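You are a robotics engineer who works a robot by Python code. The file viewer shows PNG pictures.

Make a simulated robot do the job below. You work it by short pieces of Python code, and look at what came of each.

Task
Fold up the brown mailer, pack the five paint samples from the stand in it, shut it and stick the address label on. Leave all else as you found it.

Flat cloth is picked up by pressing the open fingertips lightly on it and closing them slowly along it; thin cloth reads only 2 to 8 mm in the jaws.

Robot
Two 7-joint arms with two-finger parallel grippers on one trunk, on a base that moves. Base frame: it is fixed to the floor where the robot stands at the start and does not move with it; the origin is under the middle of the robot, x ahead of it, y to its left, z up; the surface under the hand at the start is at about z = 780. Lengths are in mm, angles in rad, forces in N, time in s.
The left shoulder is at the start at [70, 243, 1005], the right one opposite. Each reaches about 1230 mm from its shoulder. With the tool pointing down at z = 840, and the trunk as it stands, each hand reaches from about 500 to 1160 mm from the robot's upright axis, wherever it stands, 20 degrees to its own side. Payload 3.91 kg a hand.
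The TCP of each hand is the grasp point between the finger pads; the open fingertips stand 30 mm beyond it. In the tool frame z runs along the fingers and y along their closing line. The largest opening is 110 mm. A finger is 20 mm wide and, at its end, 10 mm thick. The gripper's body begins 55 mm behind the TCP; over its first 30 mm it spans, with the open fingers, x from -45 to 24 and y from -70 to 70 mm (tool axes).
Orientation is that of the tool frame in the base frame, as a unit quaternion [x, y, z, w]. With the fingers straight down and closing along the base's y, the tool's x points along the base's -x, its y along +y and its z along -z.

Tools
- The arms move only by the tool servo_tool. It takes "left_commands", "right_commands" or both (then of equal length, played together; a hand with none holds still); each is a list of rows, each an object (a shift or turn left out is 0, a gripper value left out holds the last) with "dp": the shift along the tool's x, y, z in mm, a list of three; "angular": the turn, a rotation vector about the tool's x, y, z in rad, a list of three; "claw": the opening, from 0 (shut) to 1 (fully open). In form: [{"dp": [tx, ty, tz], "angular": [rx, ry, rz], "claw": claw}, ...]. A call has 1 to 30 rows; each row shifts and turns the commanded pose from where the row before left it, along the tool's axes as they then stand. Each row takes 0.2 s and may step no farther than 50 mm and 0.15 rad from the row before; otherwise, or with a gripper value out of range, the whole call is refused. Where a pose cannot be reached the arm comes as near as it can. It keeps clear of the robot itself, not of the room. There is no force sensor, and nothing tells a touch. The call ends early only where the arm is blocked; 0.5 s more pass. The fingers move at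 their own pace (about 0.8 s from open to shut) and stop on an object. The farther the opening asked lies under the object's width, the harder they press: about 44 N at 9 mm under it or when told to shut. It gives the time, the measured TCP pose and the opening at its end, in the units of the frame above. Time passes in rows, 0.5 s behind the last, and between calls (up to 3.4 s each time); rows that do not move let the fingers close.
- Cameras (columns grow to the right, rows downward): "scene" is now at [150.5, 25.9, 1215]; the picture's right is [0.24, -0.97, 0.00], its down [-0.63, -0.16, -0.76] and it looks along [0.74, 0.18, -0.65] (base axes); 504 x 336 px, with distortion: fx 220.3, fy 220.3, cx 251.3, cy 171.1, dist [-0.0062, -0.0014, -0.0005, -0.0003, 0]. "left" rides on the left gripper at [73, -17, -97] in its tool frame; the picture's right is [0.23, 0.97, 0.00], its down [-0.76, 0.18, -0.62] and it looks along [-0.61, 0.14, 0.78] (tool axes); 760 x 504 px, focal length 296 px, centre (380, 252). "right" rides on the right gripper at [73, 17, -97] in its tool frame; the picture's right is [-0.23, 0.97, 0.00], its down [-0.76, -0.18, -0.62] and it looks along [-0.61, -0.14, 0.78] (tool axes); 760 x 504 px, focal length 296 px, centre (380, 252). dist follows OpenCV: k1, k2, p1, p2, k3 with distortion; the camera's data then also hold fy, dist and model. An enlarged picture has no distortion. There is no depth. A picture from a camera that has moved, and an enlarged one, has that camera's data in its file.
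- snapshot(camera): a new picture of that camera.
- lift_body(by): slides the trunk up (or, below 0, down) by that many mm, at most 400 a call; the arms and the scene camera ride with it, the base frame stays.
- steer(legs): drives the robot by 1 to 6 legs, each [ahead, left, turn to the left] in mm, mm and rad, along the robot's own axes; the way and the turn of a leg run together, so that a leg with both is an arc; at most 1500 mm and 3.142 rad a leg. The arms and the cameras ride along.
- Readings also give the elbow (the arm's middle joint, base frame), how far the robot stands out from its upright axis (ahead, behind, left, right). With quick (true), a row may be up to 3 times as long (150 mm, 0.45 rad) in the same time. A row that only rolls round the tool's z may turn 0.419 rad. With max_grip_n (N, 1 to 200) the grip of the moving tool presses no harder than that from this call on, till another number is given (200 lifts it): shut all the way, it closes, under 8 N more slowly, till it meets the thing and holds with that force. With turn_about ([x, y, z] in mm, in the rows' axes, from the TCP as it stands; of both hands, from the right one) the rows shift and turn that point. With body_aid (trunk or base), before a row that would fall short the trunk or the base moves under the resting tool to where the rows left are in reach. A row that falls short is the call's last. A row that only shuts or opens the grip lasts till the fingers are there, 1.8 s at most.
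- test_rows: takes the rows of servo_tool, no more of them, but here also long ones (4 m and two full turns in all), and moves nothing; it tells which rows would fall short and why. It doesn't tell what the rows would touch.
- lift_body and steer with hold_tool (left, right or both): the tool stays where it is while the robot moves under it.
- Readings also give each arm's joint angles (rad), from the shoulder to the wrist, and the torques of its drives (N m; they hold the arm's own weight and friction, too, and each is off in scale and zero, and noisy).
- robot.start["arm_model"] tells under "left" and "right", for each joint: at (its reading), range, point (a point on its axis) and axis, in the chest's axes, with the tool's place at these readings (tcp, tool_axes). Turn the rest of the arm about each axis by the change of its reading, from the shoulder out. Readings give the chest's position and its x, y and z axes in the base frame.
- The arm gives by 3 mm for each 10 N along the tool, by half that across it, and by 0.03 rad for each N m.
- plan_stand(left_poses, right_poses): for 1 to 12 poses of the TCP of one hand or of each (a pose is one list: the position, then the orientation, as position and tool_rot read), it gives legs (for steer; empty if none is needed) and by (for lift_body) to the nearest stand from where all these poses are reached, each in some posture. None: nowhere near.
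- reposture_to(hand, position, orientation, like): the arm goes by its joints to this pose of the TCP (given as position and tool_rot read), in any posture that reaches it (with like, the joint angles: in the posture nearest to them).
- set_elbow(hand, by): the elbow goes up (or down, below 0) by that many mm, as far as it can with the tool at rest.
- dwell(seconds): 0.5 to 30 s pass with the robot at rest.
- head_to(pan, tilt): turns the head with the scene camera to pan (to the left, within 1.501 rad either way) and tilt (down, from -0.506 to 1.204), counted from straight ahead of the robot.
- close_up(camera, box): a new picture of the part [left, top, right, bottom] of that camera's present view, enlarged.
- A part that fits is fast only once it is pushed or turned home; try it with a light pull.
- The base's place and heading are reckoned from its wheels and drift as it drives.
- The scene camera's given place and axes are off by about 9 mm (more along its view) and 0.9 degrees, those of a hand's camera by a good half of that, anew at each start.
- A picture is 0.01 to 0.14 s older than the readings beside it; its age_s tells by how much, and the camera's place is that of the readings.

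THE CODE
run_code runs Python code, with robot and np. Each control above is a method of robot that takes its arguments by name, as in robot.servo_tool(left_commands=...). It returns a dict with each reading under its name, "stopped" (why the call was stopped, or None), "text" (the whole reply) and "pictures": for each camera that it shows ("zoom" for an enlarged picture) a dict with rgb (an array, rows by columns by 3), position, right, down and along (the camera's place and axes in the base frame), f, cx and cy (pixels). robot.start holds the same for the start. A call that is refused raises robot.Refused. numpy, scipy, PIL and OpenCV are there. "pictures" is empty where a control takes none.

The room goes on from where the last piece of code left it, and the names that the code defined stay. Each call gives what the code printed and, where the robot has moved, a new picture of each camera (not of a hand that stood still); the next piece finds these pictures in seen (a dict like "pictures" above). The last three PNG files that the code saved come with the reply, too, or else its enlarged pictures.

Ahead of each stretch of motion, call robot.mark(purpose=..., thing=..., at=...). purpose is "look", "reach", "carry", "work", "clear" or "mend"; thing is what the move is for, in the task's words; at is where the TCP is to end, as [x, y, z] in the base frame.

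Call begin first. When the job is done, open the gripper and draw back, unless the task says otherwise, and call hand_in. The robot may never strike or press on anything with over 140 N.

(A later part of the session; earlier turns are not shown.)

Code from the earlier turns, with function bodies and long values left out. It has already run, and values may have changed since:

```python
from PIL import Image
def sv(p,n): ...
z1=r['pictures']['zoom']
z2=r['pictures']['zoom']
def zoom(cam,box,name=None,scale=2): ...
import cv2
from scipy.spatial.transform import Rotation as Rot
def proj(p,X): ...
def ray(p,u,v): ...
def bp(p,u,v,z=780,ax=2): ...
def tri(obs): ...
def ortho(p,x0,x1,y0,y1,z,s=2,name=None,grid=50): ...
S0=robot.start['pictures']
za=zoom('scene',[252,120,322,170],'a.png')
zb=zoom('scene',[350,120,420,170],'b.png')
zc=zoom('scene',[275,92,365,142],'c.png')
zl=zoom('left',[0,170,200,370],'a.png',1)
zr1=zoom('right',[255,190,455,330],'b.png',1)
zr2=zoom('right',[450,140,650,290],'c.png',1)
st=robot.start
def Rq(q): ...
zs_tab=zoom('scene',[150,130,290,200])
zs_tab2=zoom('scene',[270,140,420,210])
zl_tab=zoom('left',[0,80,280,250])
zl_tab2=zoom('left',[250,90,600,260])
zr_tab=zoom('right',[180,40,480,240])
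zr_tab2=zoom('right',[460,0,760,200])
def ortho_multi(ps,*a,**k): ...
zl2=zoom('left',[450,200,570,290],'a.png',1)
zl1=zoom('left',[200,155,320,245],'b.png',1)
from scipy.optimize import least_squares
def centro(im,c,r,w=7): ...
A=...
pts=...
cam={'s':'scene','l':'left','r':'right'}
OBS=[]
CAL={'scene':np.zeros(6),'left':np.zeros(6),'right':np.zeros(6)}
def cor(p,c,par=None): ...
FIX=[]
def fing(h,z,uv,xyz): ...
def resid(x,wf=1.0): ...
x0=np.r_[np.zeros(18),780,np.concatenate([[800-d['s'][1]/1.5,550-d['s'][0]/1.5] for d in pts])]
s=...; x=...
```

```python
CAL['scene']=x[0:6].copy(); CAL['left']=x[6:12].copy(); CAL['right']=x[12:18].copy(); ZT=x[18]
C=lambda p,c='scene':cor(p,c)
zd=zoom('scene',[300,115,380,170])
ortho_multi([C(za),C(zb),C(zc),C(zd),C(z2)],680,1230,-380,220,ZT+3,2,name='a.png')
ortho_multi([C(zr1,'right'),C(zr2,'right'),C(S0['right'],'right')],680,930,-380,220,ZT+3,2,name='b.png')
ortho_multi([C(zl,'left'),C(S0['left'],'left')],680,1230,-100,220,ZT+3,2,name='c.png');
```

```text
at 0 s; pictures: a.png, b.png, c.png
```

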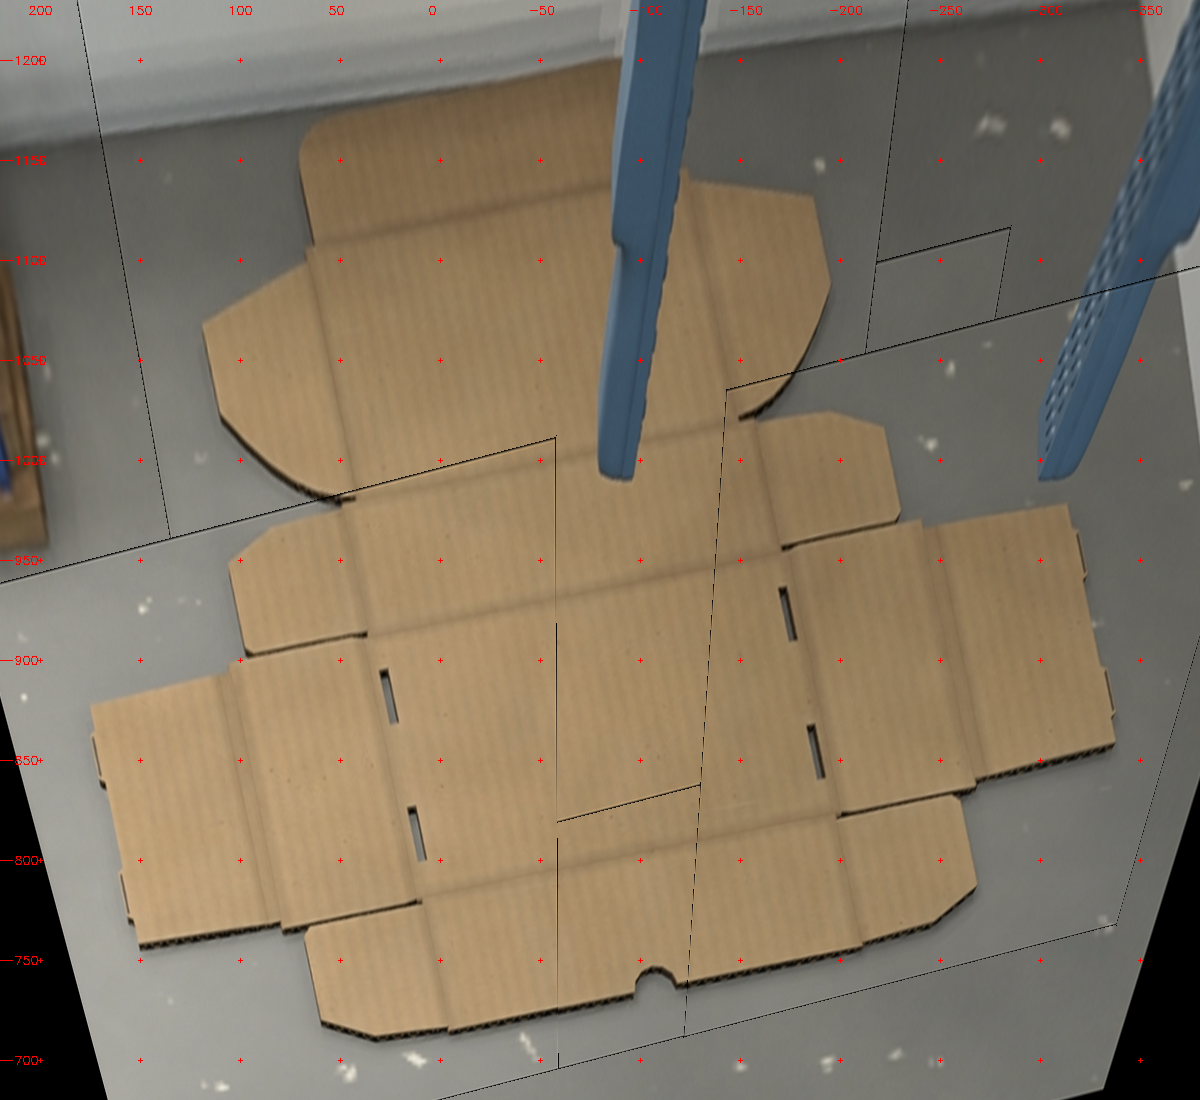

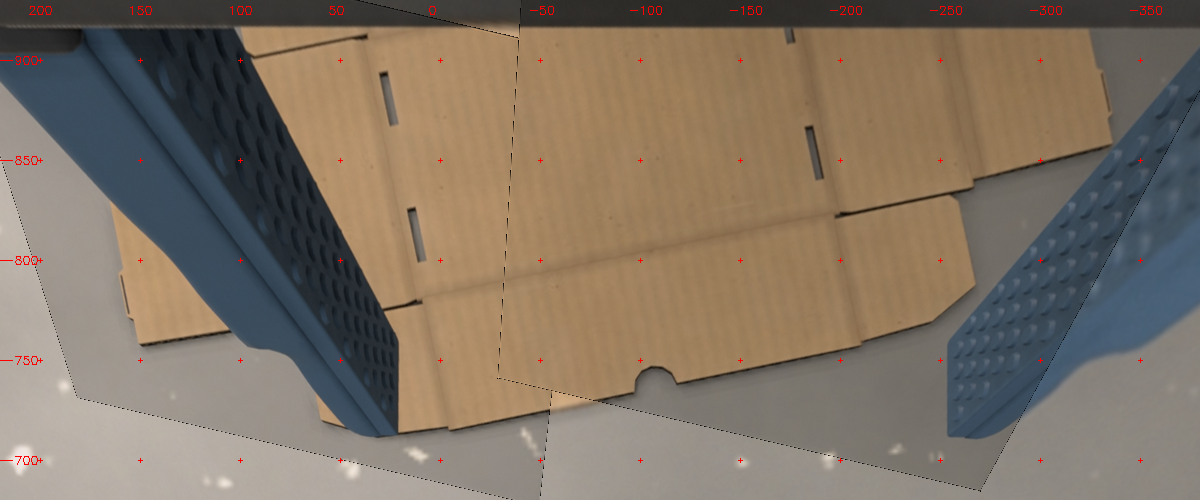

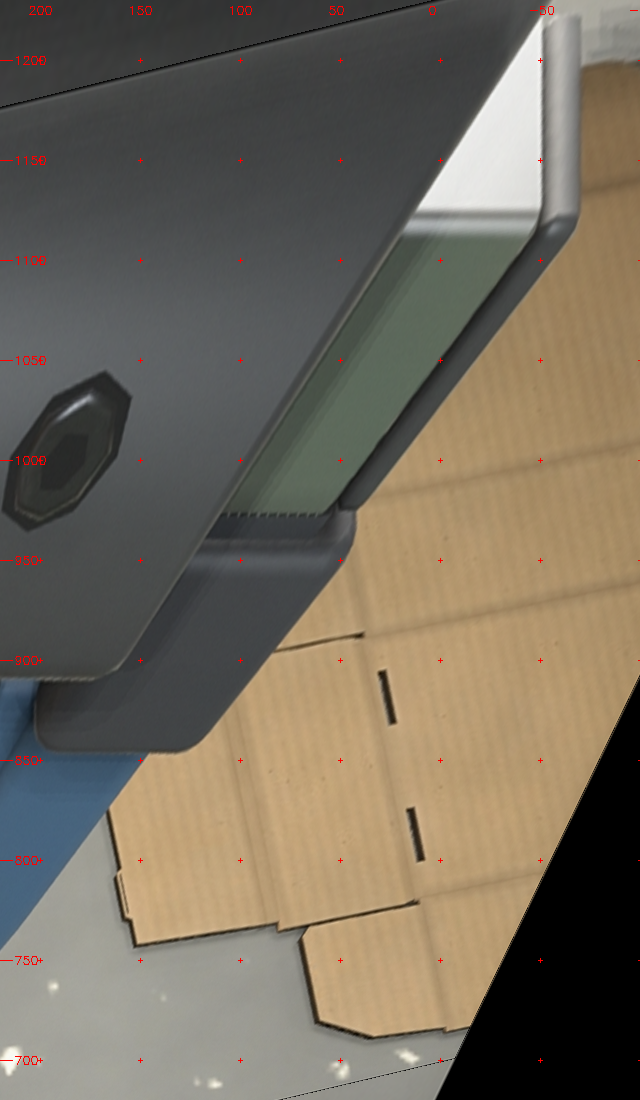

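```python
def frame(x,y,yaw,z=None):
    T=np.eye(4); T[:3,:3]=Rot.from_euler('z',yaw).as_matrix(); T[:3,3]=[x,y,ZT if z is None else z]; return T
M=frame(868.1,-81.3,np.radians(11.53))
def W(p,T=None):
    T=M if T is None else T; return np.asarray(p,float)@T[:3,:3].T+T[:3,3]
def Wi(p,T=None):
    T=M if T is None else T; return (np.asarray(p,float)-T[:3,3])@T[:3,:3]
def orthoM(ps,x0,x1,y0,y1,z,s=2,name=None,grid=20,T=None):
    xs=np.arange(x1,x0,-1/s); ys=np.arange(y1,y0,-1/s)
    Xg,Yg=np.meshgrid(xs,ys,indexing='ij'); P=W(np.stack([Xg,Yg,np.full_like(Xg,z)],-1),T)
    im=np.zeros(Xg.shape+(3,),np.uint8); done=np.zeros(Xg.shape,bool)
    for p in ps:
        uv=proj(p,P).astype(np.float32); H,Wd=p['rgb'].shape[:2]
        ok=(uv[...,0]>1)&(uv[...,0]<Wd-2)&(uv[...,1]>1)&(uv[...,1]<H-2)&(((P-p['position'])@p['along'])>0)&~done
        t=cv2.remap(np.ascontiguousarray(p['rgb']),uv[...,0],uv[...,1],cv2.INTER_CUBIC); im[ok]=t[ok]; done|=ok
    if grid:
        for x in np.arange(np.ceil(x0/grid)*grid,x1,grid):
            r=int(round((x1-x)*s)); cv2.putText(im,str(int(x)),(2,r+4),0,0.35,(255,0,0),1)
            for y in np.arange(np.ceil(y0/grid)*grid,y1,grid):
                c=int(round((y1-y)*s)); cv2.drawMarker(im,(c,r),(255,0,0),0,3,1)
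        for y in np.arange(np.ceil(y0/grid)*grid,y1,grid):
            c=int(round((y1-y)*s)); cv2.putText(im,str(int(y)),(c-12,10),0,0.35,(255,0,0),1)
    if name: Image.fromarray(im).save(name)
    return im
orthoM([C(za),C(zb),C(zc),C(zd),C(z2)],-160,360,-280,280,3,2.5,name='a.png')
orthoM([C(zr1,'right'),C(zr2,'right'),C(S0['right'],'right')],-160,80,-280,280,3,2.5,name='b.png');
```

```text
at 0 s; pictures: a.png, b.png
```

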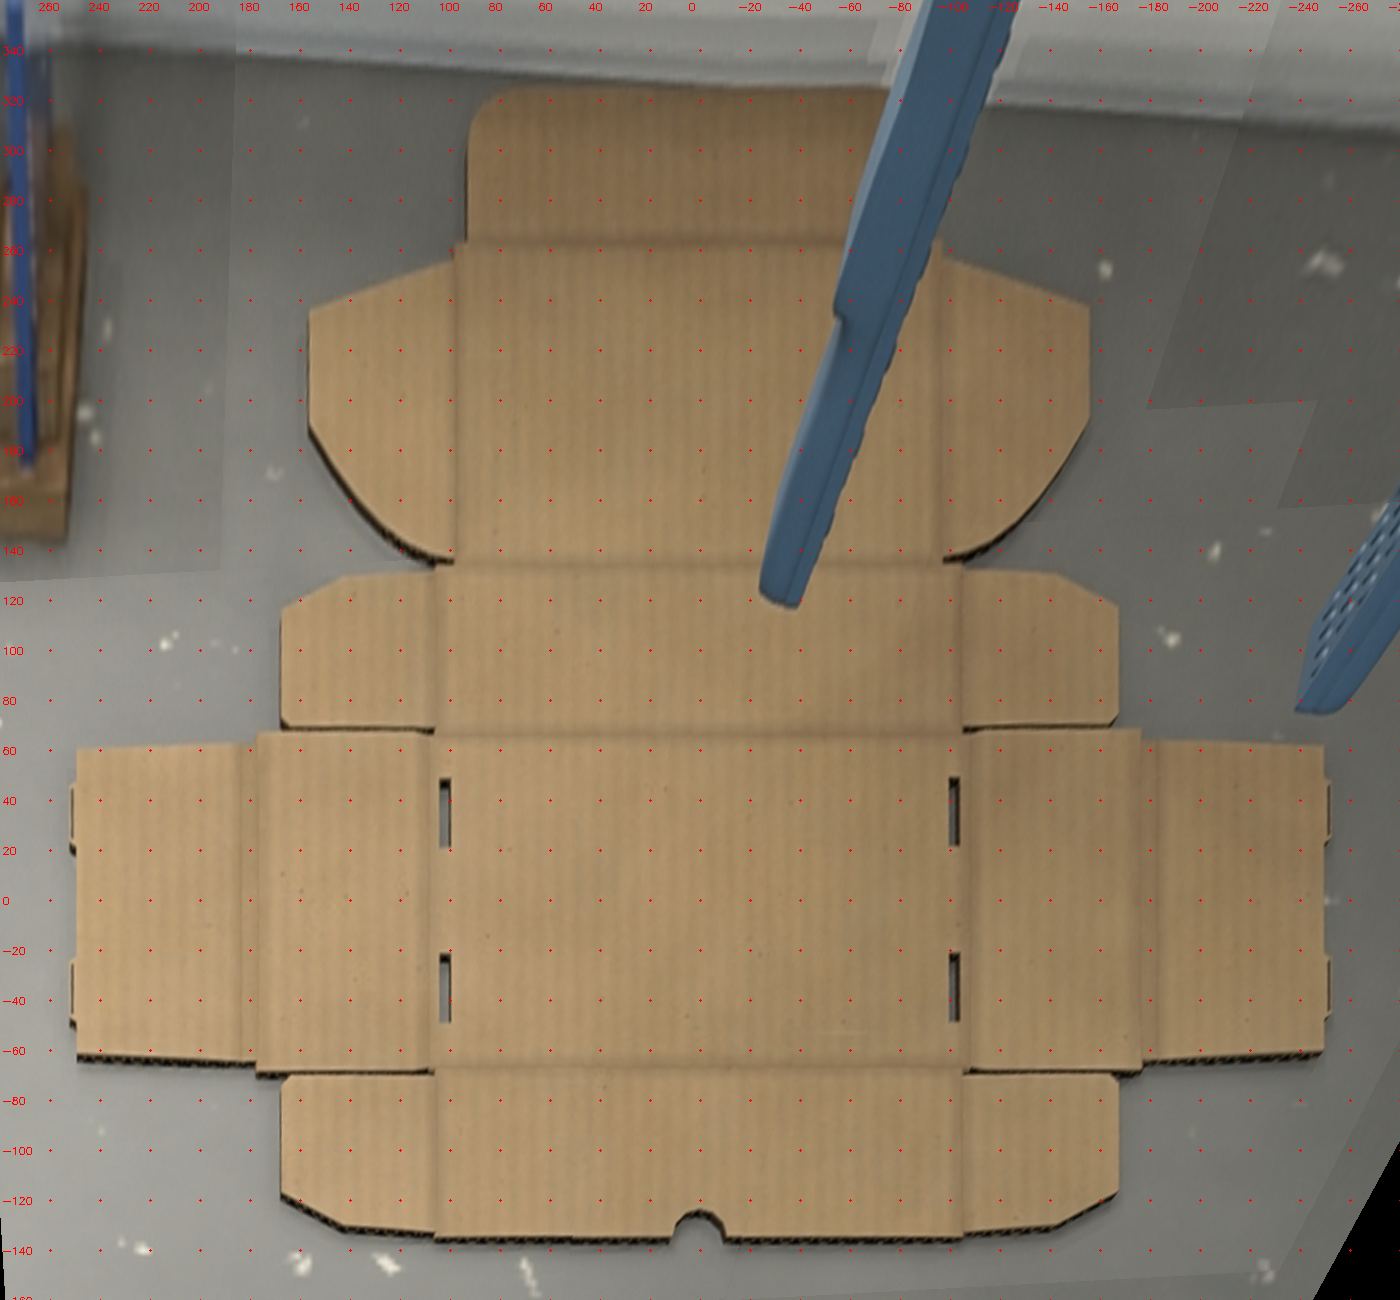

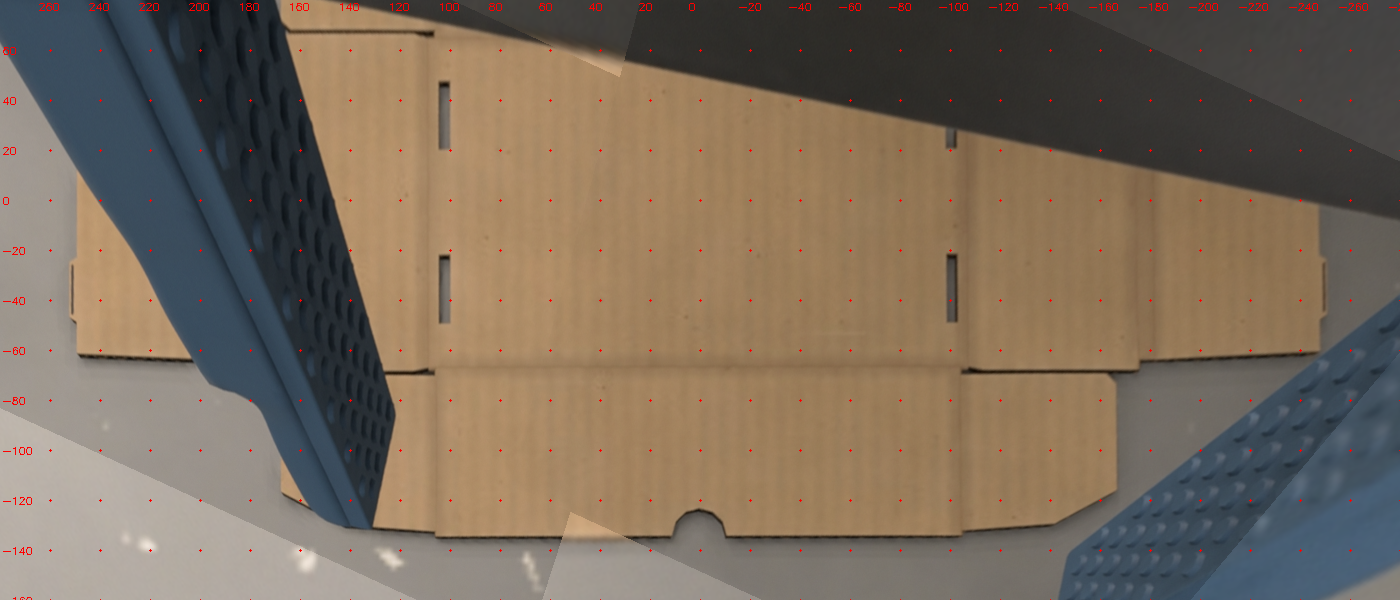

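```python
zg=zoom('scene',[310,0,504,135],'a.png')
zg2=zoom('scene',[0,0,140,100],'b.png')
zroom=zoom('scene',[330,80,504,260],'c.png')
# marks on gripper picture
R=Rq(st['right_tool_rot']); P=np.array(st['right_position'])
im=np.array(Image.open('a.png')); q=C(zg)
for pt in [(x,y,z) for x in(-45,24) for y in(-70,70) for z in(-55,-85)]+[(73,17,-97),(0,0,-135),(0,0,-190),(10,55,30),(10,-55,30),(10,65,30),(10,-65,30)]:
    u,v=proj(q,P+R@np.array(pt,float))*2+0.5; cv2.circle(im,(int(u),int(v)),3,(255,0,0),-1)
Image.fromarray(im).save('a.png')
```

```text
at 0 s; pictures: b.png, c.png, a.png
```

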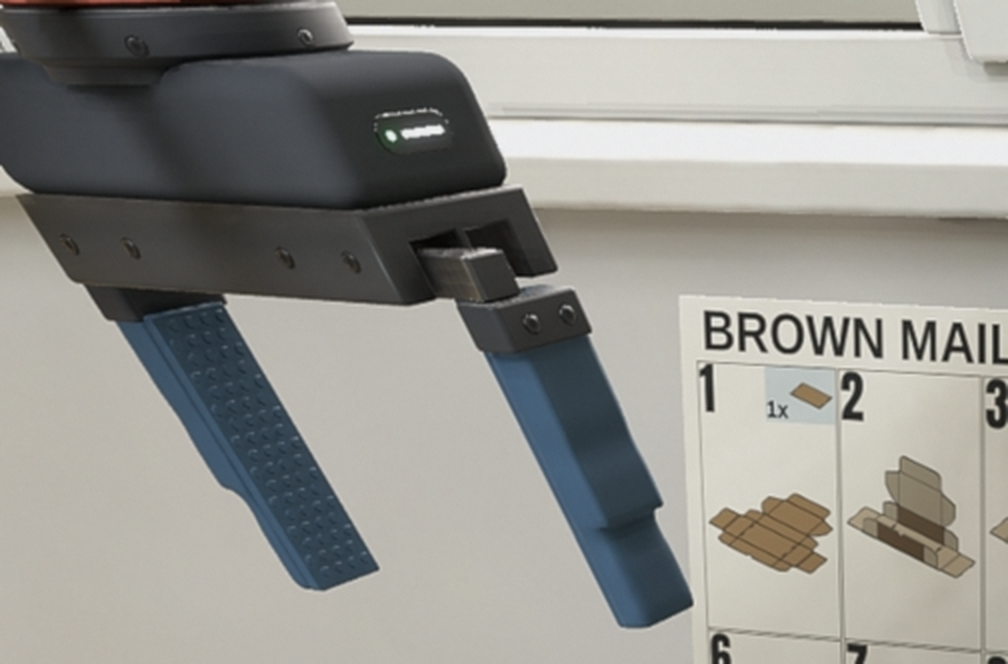

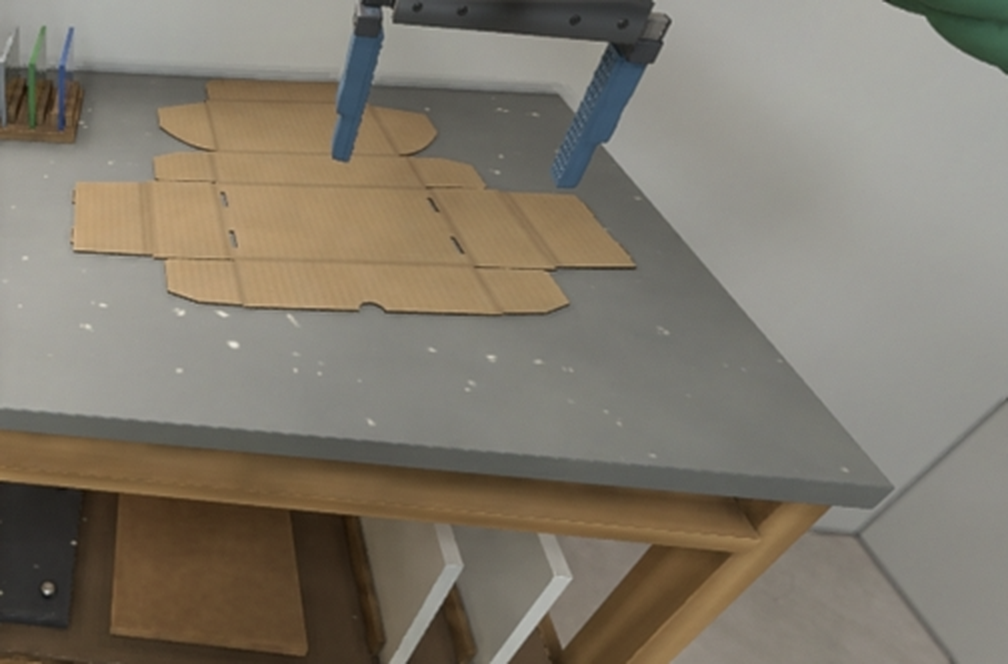

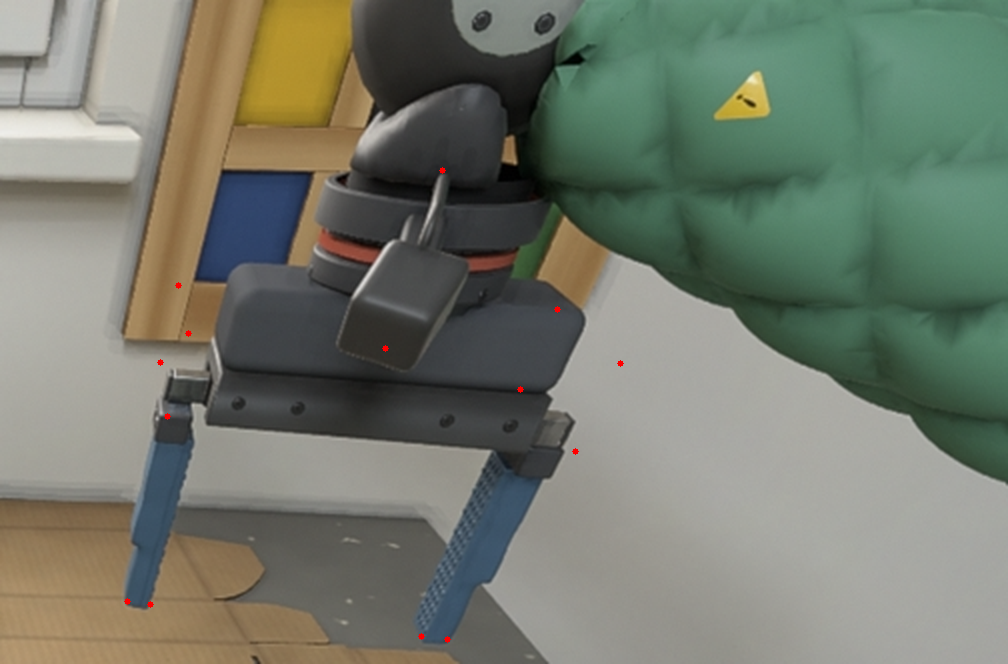

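```python
q=C(zroom)
print('floor corner',bp(q,858/2,535/2,0),bp(q,1008/2,664/2,0),bp(q,810/2,532/2,0))
print('table corners',bp(q,893/2,487/2,ZT),bp(q,558/2,95/2,ZT),bp(q,0,72/2,ZT),bp(q,0,410/2,ZT))
zst=zoom('scene',[215,78,275,122],'a.png')
zst_r=zoom('right',[680,250,760,350],'b.png',1)
zlab=zoom('scene',[85,120,165,175]); zlabl=zoom('left',[330,125,470,255],'c.png',1)
```

```text
floor corner [ 1349.84383877 -1166.33652391     0.        ] [ 1132.38114907 -1274.4184225      0.        ] [ 1335.65943422 -1086.44035767     0.        ]
table corners [ 633.20464247 -432.13976911  777.84698495] [1236.46115711 -351.76860902  777.84698495] [1128.69167274  331.82238409  777.84698495] [552.0815426  157.85141905 777.84698495]
at 0 s; pictures: a.png, b.png, c.png
```

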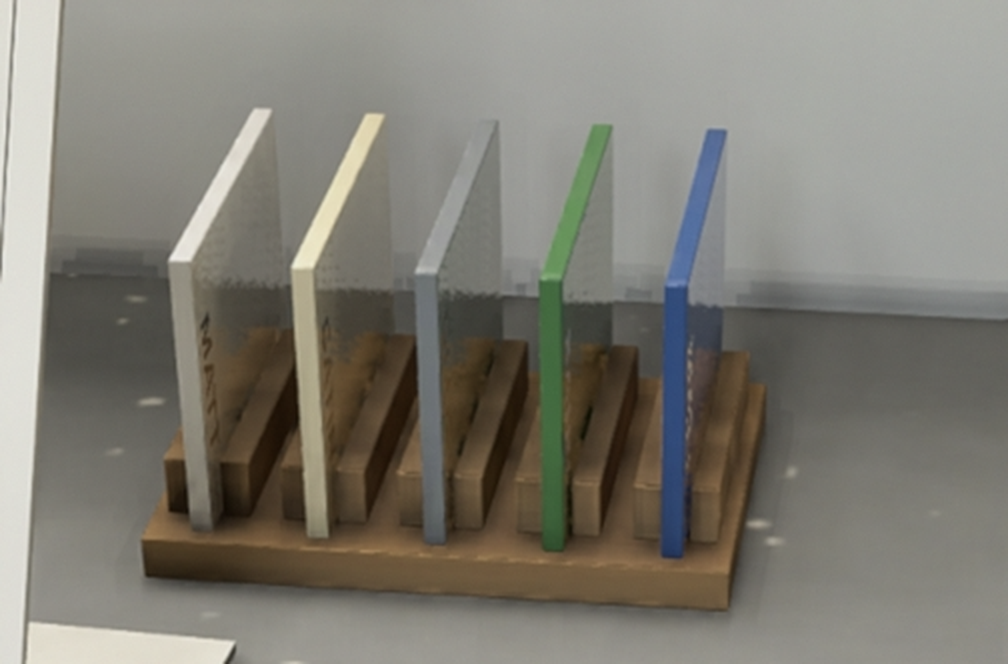

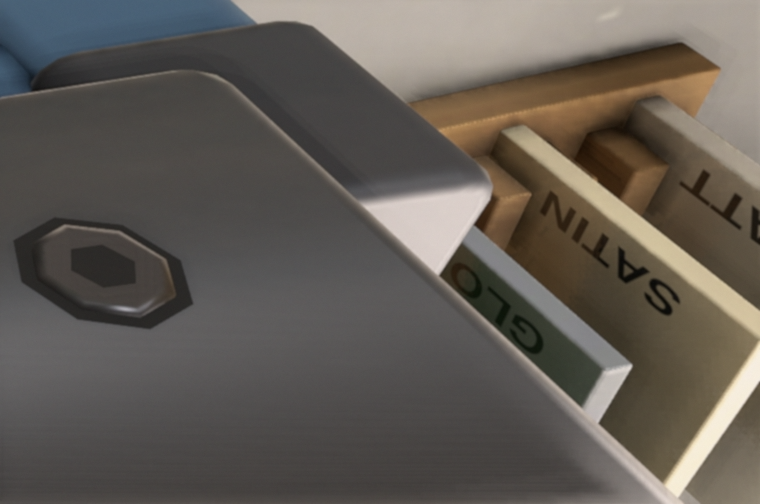

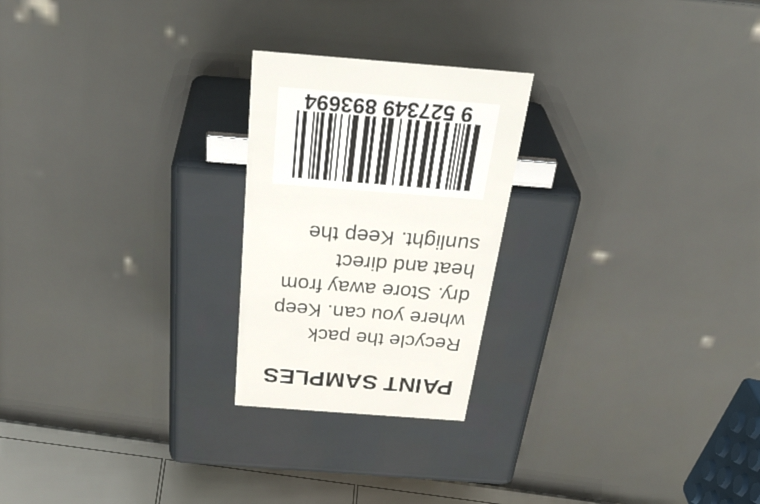

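```python
q=C(zst)
def h2(u,v): return (u-0.5)/2,(v-0.5)/2
a=bp(q,*h2(146,575),ZT); b=bp(q,*h2(727,609),ZT); print('stand front bottom',a,b,np.degrees(np.arctan2(b[0]-a[0],a[1]-b[1])))
def on_vert(q,u,v,P):
    d=ray(q,u,v); t=np.dot(P[:2]-q['position'][:2],d[:2])/np.dot(d[:2],d[:2]); return q['position']+t*d
top=on_vert(q,*h2(728,573),b); print('stand top',top); zs_=top[2]
print('stand back right',bp(q,*h2(766,386),zs_))
SAMP=[]
for bt,tp,tb in [((202,530),(180,262),(262,109)),((318,537),(303,268),(375,114)),((435,544),(427,273),(489,120)),((554,550),(551,279),(603,125)),((673,556),(676,286),(717,129))]:
    B=bp(q,*h2(*bt),zs_); T_=on_vert(q,*h2(*tp),B); K=bp(q,*h2(*tb),T_[2]); SAMP.append((B,T_,K)); print(B.round(1),T_.round(1),K.round(1),np.linalg.norm(K-T_).round(1),np.degrees(np.arctan2(*(K-T_)[1::-1])).round(1))
print('thick',np.linalg.norm(bp(q,*h2(662,556),zs_)-bp(q,*h2(683,556),zs_)))
print('rib top', on_vert(q,*h2(719,492),bp(q,*h2(716,541),zs_)))
qs=C(zlab); ql=C(zlabl,'left')
LAB=[]
for s_,l_ in [((78,436),(534,73)),((412,460),(253,50)),((670,175),(235,405)),((376,158),(465,421))]:
    X,res=tri([(qs,*h2(*s_)),(ql,*l_)]); LAB.append(X); print(X.round(1),np.round(res,2))
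LAB=np.array(LAB); print(np.linalg.norm(LAB-np.roll(LAB,1,0),axis=1))
for s_,l_ in [((532,388),(206,133)),((103,366),(556,159))]:
    print(tri([(qs,*h2(*s_)),(ql,*l_)]))
q=C(z1); print('sign',bp(q,394,312,ZT),bp(q,438,237,ZT), on_vert(q,411,39,bp(q,394,312,ZT)))
```

```text
stand front bottom [942.89144108 354.15781048 777.84698495] [963.90679139 196.7967524  777.84698495] 7.6067619278278364
stand top [963.90298131 196.81467311 788.33194335]
stand back right [1081.58083897  212.13097193  788.33194335]
[952.2 340.5 788.3] [952.2 340.5 862.5] [1061.3  355.6  862.5] 110.2 7.9
[956.2 308.8 788.3] [956.3 308.6 862.6] [1065.4  323.6  862.6] 110.2 7.8
[960.3 277.  788.3] [960.3 276.7 862.9] [1068.1  291.   862.9] 108.7 7.6
[965.  245.  788.3] [965.  245.3 862.8] [1072.8  259.3  862.8] 108.7 7.4
[969.7 213.3 788.3] [969.6 213.7 862.4] [1078.9  228.1  862.4] 110.3 7.5
thick 5.630763087516064
rib top [981.31156    203.62970182 802.48276231]
[508.9 550.7 851.8] [0.08 0.08]
[520.4 475.5 851.4] [0.06 0.06]
[633.5 492.6 852.6] [0.08 0.08]
[622.  568.3 852.5] [0.09 0.09]
[114.44405838  76.12219992 114.33935495  76.50040812]
(array([546.61790521, 466.58007764, 852.51781744]), [np.float64(1.2787776058257123), np.float64(1.2787776058256641)])
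(array([530.55658368, 564.76458831, 852.51505106]), [np.float64(0.6021279213591565), np.float64(0.6021279213591724)])
sign [721.21942305 306.98090489 777.84698495] [913.12537708 317.74118556 777.84698495] [ 739.84767891  261.5018975  1070.85193601]
at 0 s; pictures: none, as the robot has not moved
```

```python
q=C(z1)
zs2=zoom('scene',[96,95,166,145]); 
br=bp(q,394,312,ZT); bl=bp(C(zs2),*h2(82,532),ZT); print(br,bl)
e=(bl-br)/np.linalg.norm(bl-br)
def on_plane(q,u,v,P,n):
    d=ray(q,u,v); return q['position']+d*np.dot(P-q['position'],n)/np.dot(d,n)
SIGN=np.array([br,on_plane(q,411,39,br,e),on_plane(q,75,25,bl,e),bl]); print(SIGN.round(0))

from scipy.spatial.transform import Slerp
from scipy.interpolate import CubicSpline, PchipInterpolator
def unit(v): v=np.asarray(v,float); return v/np.linalg.norm(v)
def ori(z,x):
    z=unit(z); x=np.asarray(x,float); x=unit(x-z*np.dot(x,z)); return np.stack([x,np.cross(z,x),z],1)
def rv(ax,deg): return Rot.from_rotvec(unit(ax)*np.radians(deg)).as_matrix()
EX,EY,EZ=np.eye(3)
RN=ori(-EZ,-EX)
def PM(p,R,w,at=(0,0,30),T=None):
    "pose from mailer frame: tool point 'at' lies at p"
    T=M if T is None else T
    Rb=T[:3,:3]@R; return (W(p,T)-Rb@np.array(at,float),Rb,float(w))
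CMD={h:(np.array(st[h+'_position']),Rq(st[h+'_tool_rot']),110.) for h in('left','right')}
LAST=st
def torows(start,poses):
    rows=[]; P,R,w=start
    for P2,R2,w2 in poses:
        rows.append({'dp':(R.T@(P2-P)).tolist(),'angular':Rot.from_matrix(R.T@R2).as_rotvec().tolist(),'claw':float(np.clip(w2/110,0,1))}); P,R=P2,R2
    return rows
def path(keys,v=40,om=0.13,ease=True,n=None):
    "smooth path through key poses (first is the start); per-row poses"
    d=[0]
    for a,b in zip(keys[:-1],keys[1:]):
        d.append(d[-1]+max(np.linalg.norm(b[0]-a[0])/v,np.linalg.norm(Rot.from_matrix(a[1].T@b[1]).as_rotvec())/om,abs(b[2]-a[2])/30,1e-3))
    d=np.array(d); Ps=np.array([k[0] for k in keys]); ws=[k[2] for k in keys]
    f=PchipInterpolator(d,Ps) if len(keys)>2 else (lambda t:Ps[0]+np.outer(t/d[-1],Ps[1]-Ps[0]))
    sl=Slerp(d,Rot.from_matrix(np.array([k[1] for k in keys])))
    N=max(1,int(np.ceil(d[-1]+(1 if ease and d[-1]>2 else 0)))) if n is None else n
    while True:
        wt=np.ones(N)
        if ease and N>3: wt[0]=0.6; wt[-1]=0.45
        t=np.clip(np.cumsum(wt)/wt.sum()*d[-1],0,d[-1])
        out=[(p,r,float(w)) for p,r,w in zip(f(t),sl(t).as_matrix(),np.interp(t,d,ws))]
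        rows=torows(keys[0],out)
        if max(np.linalg.norm(r['dp']) for r in rows)<49.5 and max(np.linalg.norm(r['angular']) for r in rows)<0.149: return out
        N+=1
def pad(L,R):
    n=max(len(L or []),len(R or []))
    if L: L=L+[L[-1]]*(n-len(L))
    if R: R=R+[R[-1]]*(n-len(R))
    return L,R,n
def meas(h,r=None):
    r=LAST if r is None else r; return np.array(r[h+'_position']),Rq(r[h+'_tool_rot']),r[h+'_width']
def report():
    for h in('left','right'):
        P,R,w=meas(h); Pc,Rc,wc=CMD[h]
        print(h,'tipM',Wi(P+R[:,2]*30).round(1),'err(M)',(M[:3,:3].T@(P-Pc)).round(1),'rot',np.degrees(M[:3,:3].T@Rot.from_matrix(R@Rc.T).as_rotvec()).round(1),'w',w,'elbow',np.round(LAST[h+'_elbow']),'q',np.round(LAST[h+'_joint angles'],2))
def play(L=None,R=None,rep=True,**kw):
    global LAST
    L,R,n=pad(L,R); k=int(np.ceil(n/30)); sz=int(np.ceil(n/k))
    for i in range(0,n,sz):
        a={}
        if L: a['left_commands']=torows(CMD['left'],L[i:i+sz])
        if R: a['right_commands']=torows(CMD['right'],R[i:i+sz])
        r=robot.servo_tool(**a,**kw); LAST=r
        if L: CMD['left']=L[i:i+sz][-1]
        if R: CMD['right']=R[i:i+sz][-1]
        if r['stopped']:
            print('STOPPED',r['text']); report(); raise RuntimeError('stopped')
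    if rep: report()
    return r
def test(L=None,R=None,step=1):
    L,R,n=pad(L,R); step=max(step,int(np.ceil(n/30))); idx=list(range(n-1,-1,-step))[::-1]; a={}
    if L: a['left_commands']=torows(CMD['left'],[L[i] for i in idx])
    if R: a['right_commands']=torows(CMD['right'],[R[i] for i in idx])
    r=robot.test_rows(**a); print('n',n,'step',step,r['text']); return r
Lp=path([CMD['left'],PM((-60,120,200),RN,90),PM((0,45,40),RN,85),PM((0,45,3),RN,85)])
Rp=path([CMD['right'],PM((-155,-55,40),RN,0),PM((-155,-55,0),RN,0)])
r=test(Lp,Rp); print(r.keys())
print(robot.plan_stand(left_poses=[list(Lp[-1][0])+list(Rot.from_matrix(Lp[-1][1]).as_quat())],right_poses=[list(Rp[-1][0])+list(Rot.from_matrix(Rp[-1][1]).as_quat())])['text'])
```

```text
[721.21942305 306.98090489 777.84698495] [693.95439178 727.99561088 777.84698495]
[[ 721.  307.  778.]
 [ 875.  317. 1041.]
 [ 845.  738. 1039.]
 [ 694.  728.  778.]]
n 22 step 1 left hand would fall short: row 14, 15, 16, 17, 18, 19, 20 (row 14: joint 1, 2 at its end (1 is at the shoulder); short by 29.0 mm and 0.017 rad; another posture of the arm reaches the last pose; with body_aid the robot looks for a place from which the rows are in reach)
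dict_keys(['stopped', 'text', 'left hand would fall short', 'pictures'])
legs: []
by: 0.0
at 0 s; pictures: scene, 033_zoom.png
```

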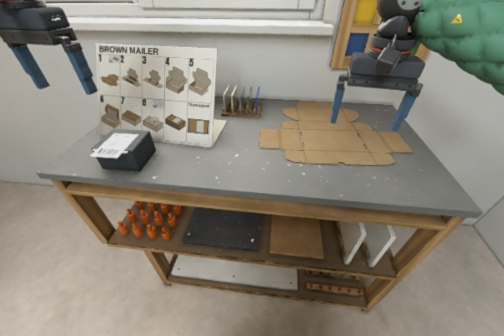

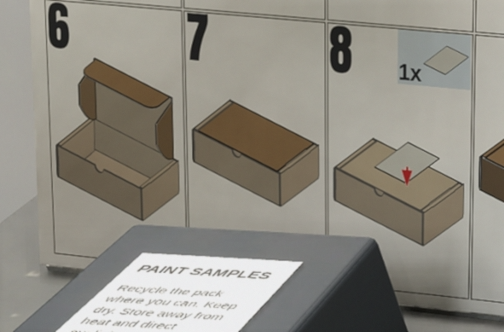

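```python
AM=st['arm_model']
def fk(h,q,ch):
    "ch=(pos,R) of chest. returns tcp,R,joint points,axes"
    m=AM[h]; R=np.eye(3); t=np.zeros(3); pts=[]; axs=[]
    for i in range(7):
        a=unit(m['axis'][i]); p=np.array(m['point'][i]); pts.append(R@p+t); axs.append(R@a)
        Ri=Rot.from_rotvec(a*(q[i]-m['at'][i])).as_matrix(); t=t+R@(p-Ri@p); R=R@Ri
    cp,cR=ch
    return cR@(R@np.array(m['tcp'])+t)+cp, cR@R@np.array(m['tool_axes']).T, np.array(pts)@cR.T+cp, np.array(axs)@cR.T
def chest(r=None):
    r=LAST if r is None else r; return np.array(r['chest position']),np.array(r['chest axes']).T
LIM=np.array(AM['left']['range'])
def ik(h,P,R,ch,q0,ez=None,it=60):
    q=np.array(q0,float)
    for _ in range(it):
        p,r,pts,axs=fk(h,q,ch)
        e=np.r_[P-p,300*Rot.from_matrix(R@r.T).as_rotvec()]
        J=np.vstack([np.cross(axs,p-pts).T,300*axs.T])
        if ez is not None:
            Je=np.zeros(7); Je[:3]=np.cross(axs[:3],pts[3]-pts[:3])[:,2]; J=np.vstack([J,0.3*Je]); e=np.r_[e,0.3*(ez-pts[3][2])]
        dq=J.T@np.linalg.solve(J@J.T+25*np.eye(len(e)),e); dq*=min(1,0.3/np.abs(dq).max()); q=q+dq
        if np.abs(dq).max()<1e-4: break
    p,r,pts,axs=fk(h,q,ch)
    return q,np.linalg.norm(P-p),pts
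for h in('left','right'): print(fk(h,st[h+'_joint angles'],chest())[0].round(1), st[h+'_position'])
qr=np.array(st['right_joint angles'])
p,r,pts,_=fk('left',qr,chest()); print(p.round(),r.round(2),pts[3].round())
def segdist(a,b,c,d):
    t=np.linspace(0,1,40)[:,None]; A=a+t*(b-a); B=c+t*(d-c); return np.linalg.norm(A[:,None]-B[None],axis=2).min()
def chest_at(x,y,yaw,dz):
    Rz=rv(EZ,yaw); cp,cR=chest(st); return np.array([x,y,dz])+Rz@cp,Rz@cR
keys={'hold':('left',PM((0,45,3),RN,85)),'Lside':('left',PM((0,255,0),RN,0)),'Lsamp':('left',(np.array([1007,348,850.]),rv(EZ,7.6)@RN,20)),
 'Rfront':('right',PM((-145,-55,0),RN,0)),'Rfront2':('right',PM((-45,-55,45),rv(EY,-35)@RN,0)),'Rflap':('right',PM((205,-166,0),ori(-EZ,EY),0)),'Rflap2':('right',PM((205,-125,8),ori((0,.82,-.57),EZ),0)),'Rside':('right',PM((0,-255,0),RN,0))}
for stand in [(0,0,0,0),(0,0,0,200),(60,-150,8,200)]:
    ch=chest_at(*stand); print(stand)
    for k,(h,(P,R,w)) in keys.items():
        for dz in(0,150):
            q,e,pts=ik(h,P,R,ch,qr,ez=ch[0][2]+dz)
            print('  ',k,dz,q.round(2),round(e,1),'LIM' if ((q<LIM[:,0])|(q>LIM[:,1])).any() else '','elb',pts[3].round(),'sign',round(min(segdist(pts[3],pts[5],SIGN[i],SIGN[i+1]) for i in(0,1))))
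```

```text
[ 488.   484.3 1071.9] [497.1, 487.7, 1067.7]
[ 625.8  -98.9 1003.6] [633.3, -96.4, 999.9]
[ 626.   98. 1004.] [[-1.    0.    0.01]
 [ 0.    1.   -0.  ]
 [-0.01 -0.   -1.  ]] [519. 544. 992.]
(0, 0, 0, 0)
   hold 0 [ 1.57  0.34 -1.58  1.42 -1.57  1.57 -1.86] 0.0  elb [ 592.  386. 1003.] sign 163
   hold 150 [ 1.89  0.26 -2.07  1.42 -1.18  1.23 -1.92] 0.0  elb [ 580.  349. 1153.] sign 220
   Lside 0 [ 1.57  0.7  -1.58  1.68 -1.57  1.56 -1.96] 0.0  elb [ 507.  562. 1003.] sign 106
   Lside 150 [ 1.94  0.61 -2.11  1.68 -1.29  1.23 -2.01] 0.0  elb [ 505.  528. 1153.] sign 122
   Lsamp 0 [ 1.56  0.6  -1.47  1.02 -1.63  1.65 -2.59] 0.0  elb [ 537.  516. 1003.] sign 12
   Lsamp 150 [ 1.93  0.49 -2.31  1.02 -0.99  1.3  -2.68] 0.0  elb [ 536.  474. 1153.] sign 32
   Rfront 0 [ 1.57  0.78 -1.58  1.88 -1.57  1.56 -2.23] 0.0  elb [ 482. -595. 1003.] sign 487
   Rfront 150 [ 1.96  0.69 -2.09  1.88 -1.36  1.24 -2.27] 0.0  elb [ 480. -564. 1153.] sign 487
   Rfront2 0 [ 1.57  0.81 -1.57  1.95 -2.09  1.23 -2.11] 0.0  elb [ 470. -608. 1003.] sign 498
   Rfront2 150 [ 1.97  0.73 -2.08  1.95 -1.97  0.94 -1.95] 0.0  elb [ 467. -580. 1153.] sign 498
   Rflap 0 [ 1.57  0.16 -1.61  0.41 -1.54  1.56 -1.52] 0.0  elb [ 609. -290. 1003.] sign 553
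   Rflap 150 [ 1.85 -0.05 -3.18  0.55  0.05  1.24 -1.75] 25.0 LIM elb [ 599. -217. 1117.] sign 526
   Rflap2 0 [ 1.6   0.09 -3.14  0.24  0.91  1.64 -1.91] 19.9 LIM elb [ 609. -293.  983.] sign 622
   Rflap2 150 [ 1.76  0.13 -2.97  0.45  0.73  1.49 -2.02] 65.1 LIM elb [ 604. -306. 1071.] sign 636
   Rside 0 [ 1.57  0.76 -1.58  1.36 -1.57  1.56 -2.73] 0.0  elb [ 489. -586. 1003.] sign 650
   Rside 150 [ 1.96  0.64 -2.26  1.36 -1.15  1.22 -2.81] 0.0  elb [ 494. -545. 1153.] sign 650
(0, 0, 0, 200)
   hold 0 [ 1.6   0.25 -2.03  1.34 -1.43  1.14 -1.89] 0.0  elb [ 602.  342. 1203.] sign 225
   hold 150 [ 1.91 -0.06 -2.66  1.34 -0.68  0.73 -2.17] 0.0 LIM elb [ 588.  192. 1353.] sign 307
   Lside 0 [ 1.6   0.61 -2.02  1.6  -1.55  1.14 -1.96] 0.0  elb [ 532.  525. 1203.] sign 123
   Lside 150 [ 1.93  0.36 -2.58  1.6  -1.1   0.74 -2.08] 0.0 LIM elb [ 562.  412. 1353.] sign 140
   Lsamp 0 [ 1.6   0.53 -2.05  0.96 -1.27  1.21 -2.64] 0.0  elb [ 554.  485. 1203.] sign 46
   Lsamp 150 [ 1.89  0.14 -3.12  0.97 -0.08  0.86 -3.08] 25.1 LIM elb [ 590.  314. 1336.] sign 91
   Rfront 0 [ 1.61  0.69 -2.02  1.81 -1.65  1.15 -2.21] 0.0  elb [ 509. -560. 1203.] sign 487
   Rfront 150 [ 1.94  0.45 -2.52  1.81 -1.34  0.76 -2.25] 0.0  elb [ 544. -459. 1353.] sign 487
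   Rfront2 0 [ 1.61  0.72 -2.01  1.87 -2.32  0.9  -1.83] 0.0  elb [ 498. -575. 1203.] sign 498
   Rfront2 150 [ 1.94  0.49 -2.5   1.87 -2.35  0.62 -1.44] 0.0  elb [ 534. -480. 1353.] sign 498
   Rflap 0 [ 1.57 -0.01 -2.97  0.39 -0.19  1.13 -1.7 ] 17.7 LIM elb [ 610. -233. 1168.] sign 533
   Rflap 150 [ 1.72 -0.08 -3.28  0.57  0.18  0.95 -1.79] 89.9 LIM elb [ 608. -205. 1250.] sign 533
   Rflap2 0 [ 1.48  0.06 -3.34  0.32  1.12  1.46 -2.12] 48.0 LIM elb [ 603. -283. 1117.] sign 625
   Rflap2 150 [ 1.58  0.15 -2.88  0.48  0.66  1.32 -2.14] 70.8 LIM elb [ 606. -312. 1171.] sign 639
   Rside 0 [ 1.61  0.66 -2.06  1.28 -1.4   1.13 -2.77] 0.0  elb [ 517. -548. 1203.] sign 650
   Rside 150 [ 1.93  0.28 -2.91  1.28 -0.49  0.71 -3.14] 0.0 LIM elb [ 571. -384. 1353.] sign 650
(60, -150, 8, 200)
   hold 0 [ 1.6   0.36 -2.    1.53 -1.52  1.15 -1.93] 0.0  elb [ 586.  330. 1203.] sign 235
   hold 150 [ 1.91  0.11 -2.52  1.53 -1.02  0.75 -2.08] 0.0  elb [ 604.  210. 1353.] sign 299
   Lside 0 [ 1.61  0.7  -2.02  1.67 -1.59  1.15 -2.11] 0.0  elb [ 482.  479. 1203.] sign 133
   Lside 150 [ 1.94  0.45 -2.57  1.67 -1.19  0.75 -2.2 ] 0.0 LIM elb [ 535.  379. 1353.] sign 144
   Lsamp 0 [ 1.61  0.54 -2.06  0.95 -1.26  1.21 -2.8 ] 0.0  elb [ 538.  412. 1203.] sign 44
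   Lsamp 150 [ 1.89  0.15 -3.12  0.96 -0.08  0.86 -3.24] 26.5 LIM elb [ 599.  251. 1335.] sign 93
   Rfront 0 [ 1.61  0.64 -2.03  1.95 -1.71  1.16 -1.88] 0.0  elb [ 652. -613. 1203.] sign 487
   Rfront 150 [ 1.93  0.42 -2.47  1.95 -1.48  0.77 -1.87] 0.0  elb [ 667. -510. 1353.] sign 487
   Rfront2 0 [ 1.61  0.67 -2.02  2.01 -2.41  1.1  -1.54] 0.0  elb [ 647. -624. 1203.] sign 498
   Rfront2 150 [ 1.93  0.44 -2.46  2.01 -2.39  0.84 -1.2 ] 0.0  elb [ 664. -524. 1353.] sign 498
   Rflap 0 [ 1.61  0.27 -2.26  0.85 -1.05  1.11 -1.2 ] 0.0  elb [ 703. -424. 1203.] sign 569
   Rflap 150 [ 1.83 -0.02 -3.06  0.9  -0.09  0.82 -1.55] 54.1 LIM elb [ 687. -295. 1309.] sign 559
   Rflap2 0 [ 1.61  0.05 -3.28  0.66  1.14  1.36 -2.23] 24.6 LIM elb [ 703. -339. 1191.] sign 658
   Rflap2 150 [ 1.77  0.08 -3.21  0.79  1.12  1.22 -2.37] 123.7 LIM elb [ 699. -352. 1276.] sign 675
   Rside 0 [ 1.61  0.77 -2.02  1.58 -1.54  1.14 -2.41] 0.0  elb [ 618. -674. 1203.] sign 650
   Rside 150 [ 1.95  0.5  -2.65  1.58 -1.08  0.74 -2.54] 0.0 LIM elb [ 652. -560. 1353.] sign 650
at 0 s; pictures: none, as the robot has not moved
```

```python
robot.mark(purpose='reach',thing='brown mailer',at=[790,-160,1100])
r=robot.lift_body(by=100); print(r['text'])
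r=robot.steer(legs=[[140,-190,0.2]]); print(r['text']); LAST=r
```

```text
t: 1.8
left_position: [498.0, 489.1, 1167.4]
left_tool_rot: [0.001, 1.0, -0.001, -0.001]
left_width: 110.2
left_joint angles: [0.18, 1.874, 0.211, 2.182, 2.044, -1.703, 0.648]
left_joint torques: [21.55, 25.16, 8.04, -8.78, -0.36, 0.0, 0.04]
left_elbow: [74.7, 754.3, 1279.6]
right_position: [633.6, -96.2, 1098.7]
right_tool_rot: [0.0, 1.0, -0.001, -0.001]
right_width: 110.2
right_joint angles: [1.501, 0.653, -1.098, 2.053, -1.419, 1.976, -1.724]
right_joint torques: [28.02, 3.74, 13.82, 4.0, -0.45, 0.41, -0.8]
right_elbow: [520.5, -546.0, 1091.4]
trunk travel left (down, up): [-550.0, 390.0]
robot x, y, heading: [-0.3, 0.3, 0.003]
stands out: [686.0, 270.0, 855.0, 635.0]
chest position: [8.6, 2.7, 1104.4]
chest axes: [[1.0, 0.0, -0.0074], [0.0, 1.0, -0.0024], [0.0074, 0.0024, 1.0]]
head pan, tilt: [0.246, 0.7]
t: 4.0
left_position: [551.1, 400.9, 1168.2]
left_tool_rot: [-0.099, 0.995, 0.0, -0.002]
left_width: 110.2
left_joint angles: [0.18, 1.874, 0.211, 2.182, 2.044, -1.703, 0.648]
left_joint torques: [20.56, 25.94, 8.47, -7.72, -0.23, 0.13, 0.21]
left_elbow: [86.6, 582.7, 1278.8]
right_position: [801.9, -144.3, 1098.3]
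right_tool_rot: [-0.098, 0.995, -0.001, -0.001]
right_width: 110.2
right_joint angles: [1.501, 0.653, -1.098, 2.051, -1.419, 1.976, -1.724]
right_joint torques: [28.43, 1.77, 14.11, 4.53, -0.31, 0.29, -0.7]
right_elbow: [775.8, -605.4, 1091.1]
trunk travel left (down, up): [-551.0, 389.0]
robot x, y, heading: [161.4, -171.9, 0.199]
stands out: [687.0, 270.0, 854.0, 636.0]
chest position: [167.4, -171.0, 1104.9]
chest axes: [[0.9803, 0.1976, -0.0075], [-0.1976, 0.9803, -0.0017], [0.0071, 0.0032, 1.0]]
head pan, tilt: [0.246, 0.7]
at 4 s; pictures: scene, right, left
```

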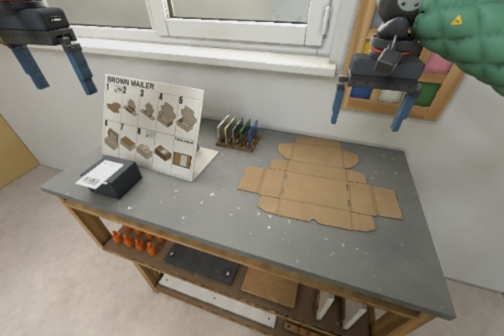

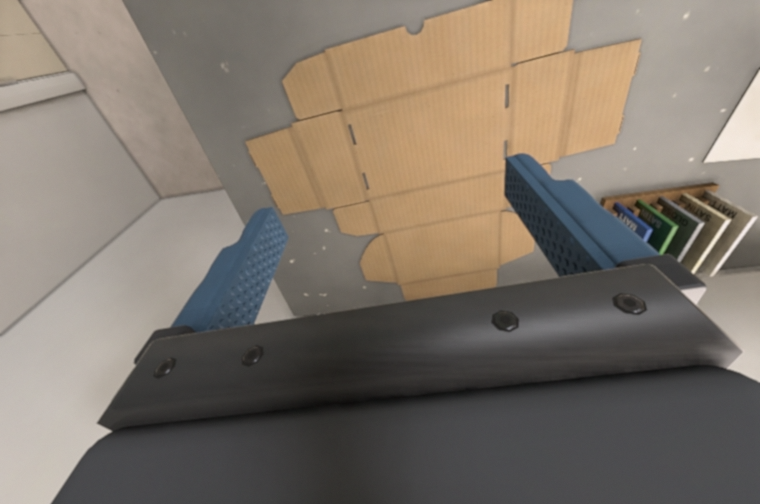

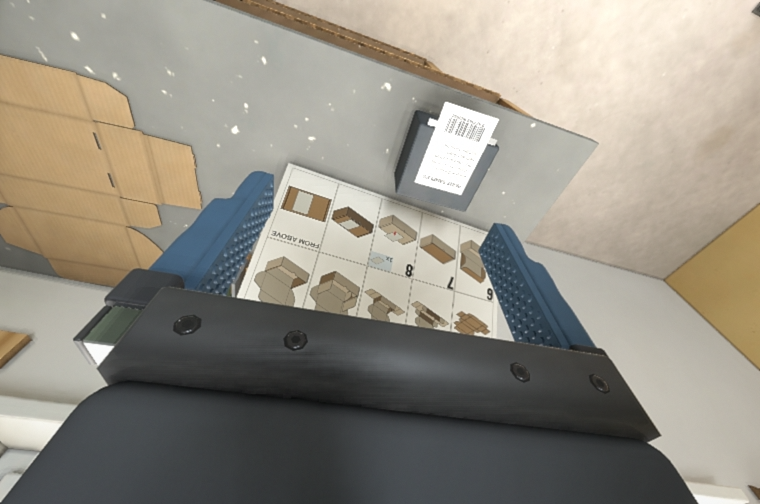

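```python
TH=3.0
def Rx(d): return rv(EX,d)
def Ry(d): return rv(EY,d)
def Rz(d): return rv(EZ,d)
def HT(R=np.eye(3),t=(0,0,0)):
    T=np.eye(4); T[:3,:3]=R; T[:3,3]=t; return T
def hinge(p,ax,deg):
    R=rv(ax,deg); p=np.array([p[0],p[1],TH/2]); return HT(R,p-R@p)
ANG=dict(F=0,B=0,lid=0,tuck=0,eFL=0,eFR=0,eBL=0,eBR=0,oL=0,oR=0,sL=0,sR=0,iL=0,iR=0,fL=0,fR=0)
def panels(a=None,**kw):
    a=dict(ANG if a is None else a); a.update(kw); P={}
    P['base']=(np.eye(4),[(-66.5,-108.5),(-66.5,108.5),(66.5,108.5),(66.5,-108.5)])
    TF=hinge((-66.5,0),EY,a['F']); TB=hinge((66.5,0),-EY,a['B']); TL=TB@hinge((133.5,0),-EY,a['lid'])
    P['F']=(TF,[(-66.5,-105.5),(-134.5,-105.5),(-134.5,105.5),(-66.5,105.5)])
    P['B']=(TB,[(66.5,-105.5),(133.5,-105.5),(133.5,105.5),(66.5,105.5)])
    P['lid']=(TL,[(133.5,-97.5),(263,-97.5),(263,97.5),(133.5,97.5)])
    P['tuck']=(TL@hinge((263,0),-EY,a['tuck']),[(263,-93),(308,-93),(320,-87),(325,-75),(325,75),(320,87),(308,93),(263,93)])
    for s,n in((1,'L'),(-1,'R')):
        for sx,k,T in((-1,'eF',TF),(1,'eB',TB)):
            P[k+n]=(T@hinge((0,s*105.5),s*EX,a[k+n]),[(sx*x,s*y) for x,y in[(69.5,105.5),(69.5,163),(73,167),(117,167),(130,142),(132,105.5)]])
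        To=hinge((0,s*108.5),s*EX,a['o'+n]); Ts=To@hinge((0,s*176.5),s*EX,a['s'+n]); Ti=Ts@hinge((0,s*183),s*EX,a['i'+n])
        P['o'+n]=(To,[(-68,s*108.5),(-68,s*176.5),(68,s*176.5),(68,s*108.5)])
        P['s'+n]=(Ts,[(-63,s*176.5),(-63,s*183),(63,s*183),(63,s*176.5)])
        P['i'+n]=(Ti,[(-63,s*183),(-61,s*249),(61,s*249),(63,s*183)])
        P['f'+n]=(TL@hinge((0,s*97.5),s*EX,a['f'+n]),[(x,s*y) for x,y in[(136,97.5),(138,110),(146,124),(165,142),(190,156),(236,156),(256,97.5)]])
    return P
def ppts(T,poly,z=TH):
    return np.array([(x,y,z) for x,y in poly],float)@T[:3,:3].T+T[:3,3]
SLOTS=[[(sx*21.5,sy*99.5),(sx*48.5,sy*99.5),(sx*48.5,sy*104),(sx*21.5,sy*104)] for sx in(1,-1) for sy in(1,-1)]
def overlay(p,c,name,scale=2,only=None,z=TH,col=(255,0,0),**kw):
    q=cor(p,c); im=np.array(Image.fromarray(p['rgb']).resize((int(p['rgb'].shape[1]*scale),int(p['rgb'].shape[0]*scale)),Image.LANCZOS))
    items=[(k,T,poly) for k,(T,poly) in panels(**kw).items()]+[('base',np.eye(4),s) for s in SLOTS]
    for k,T,poly in items:
        if only is not None and k not in only: continue
        X=W(ppts(T,poly,z))
        if ((X-q['position'])@q['along']).min()<5: continue
        uv=(proj(q,X)+0.5)*scale-0.5
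        cv2.polylines(im,[np.round(uv*16).astype(np.int32)],True,col,1,cv2.LINE_AA,4)
    Image.fromarray(im).save(name)
def zbox(c,pts,m=8,p=None):
    p=robot.snapshot(camera=c)['pictures'][c] if p is None else p
    uv=proj(cor(p,c),W(np.array(pts,float))); H,Wd=p['rgb'].shape[:2]
    b=[max(0,uv[:,0].min()-m),max(0,uv[:,1].min()-m),min(Wd,uv[:,0].max()+m),min(H,uv[:,1].max()+m)]
    return zoom(c,[int(round(v)) for v in b])
S1=dict(seen)
z1s=zoom('scene',[235,130,410,240]); z1r=zoom('right',[240,0,650,270]); z1l=zoom('left',[0,50,300,290])
overlay(z1s,'scene','a.png',2.5); overlay(z1r,'right','b.png',1.6); overlay(z1l,'left','c.png',1.6)
```

```text
at 4 s; pictures: a.png, b.png, c.png
```

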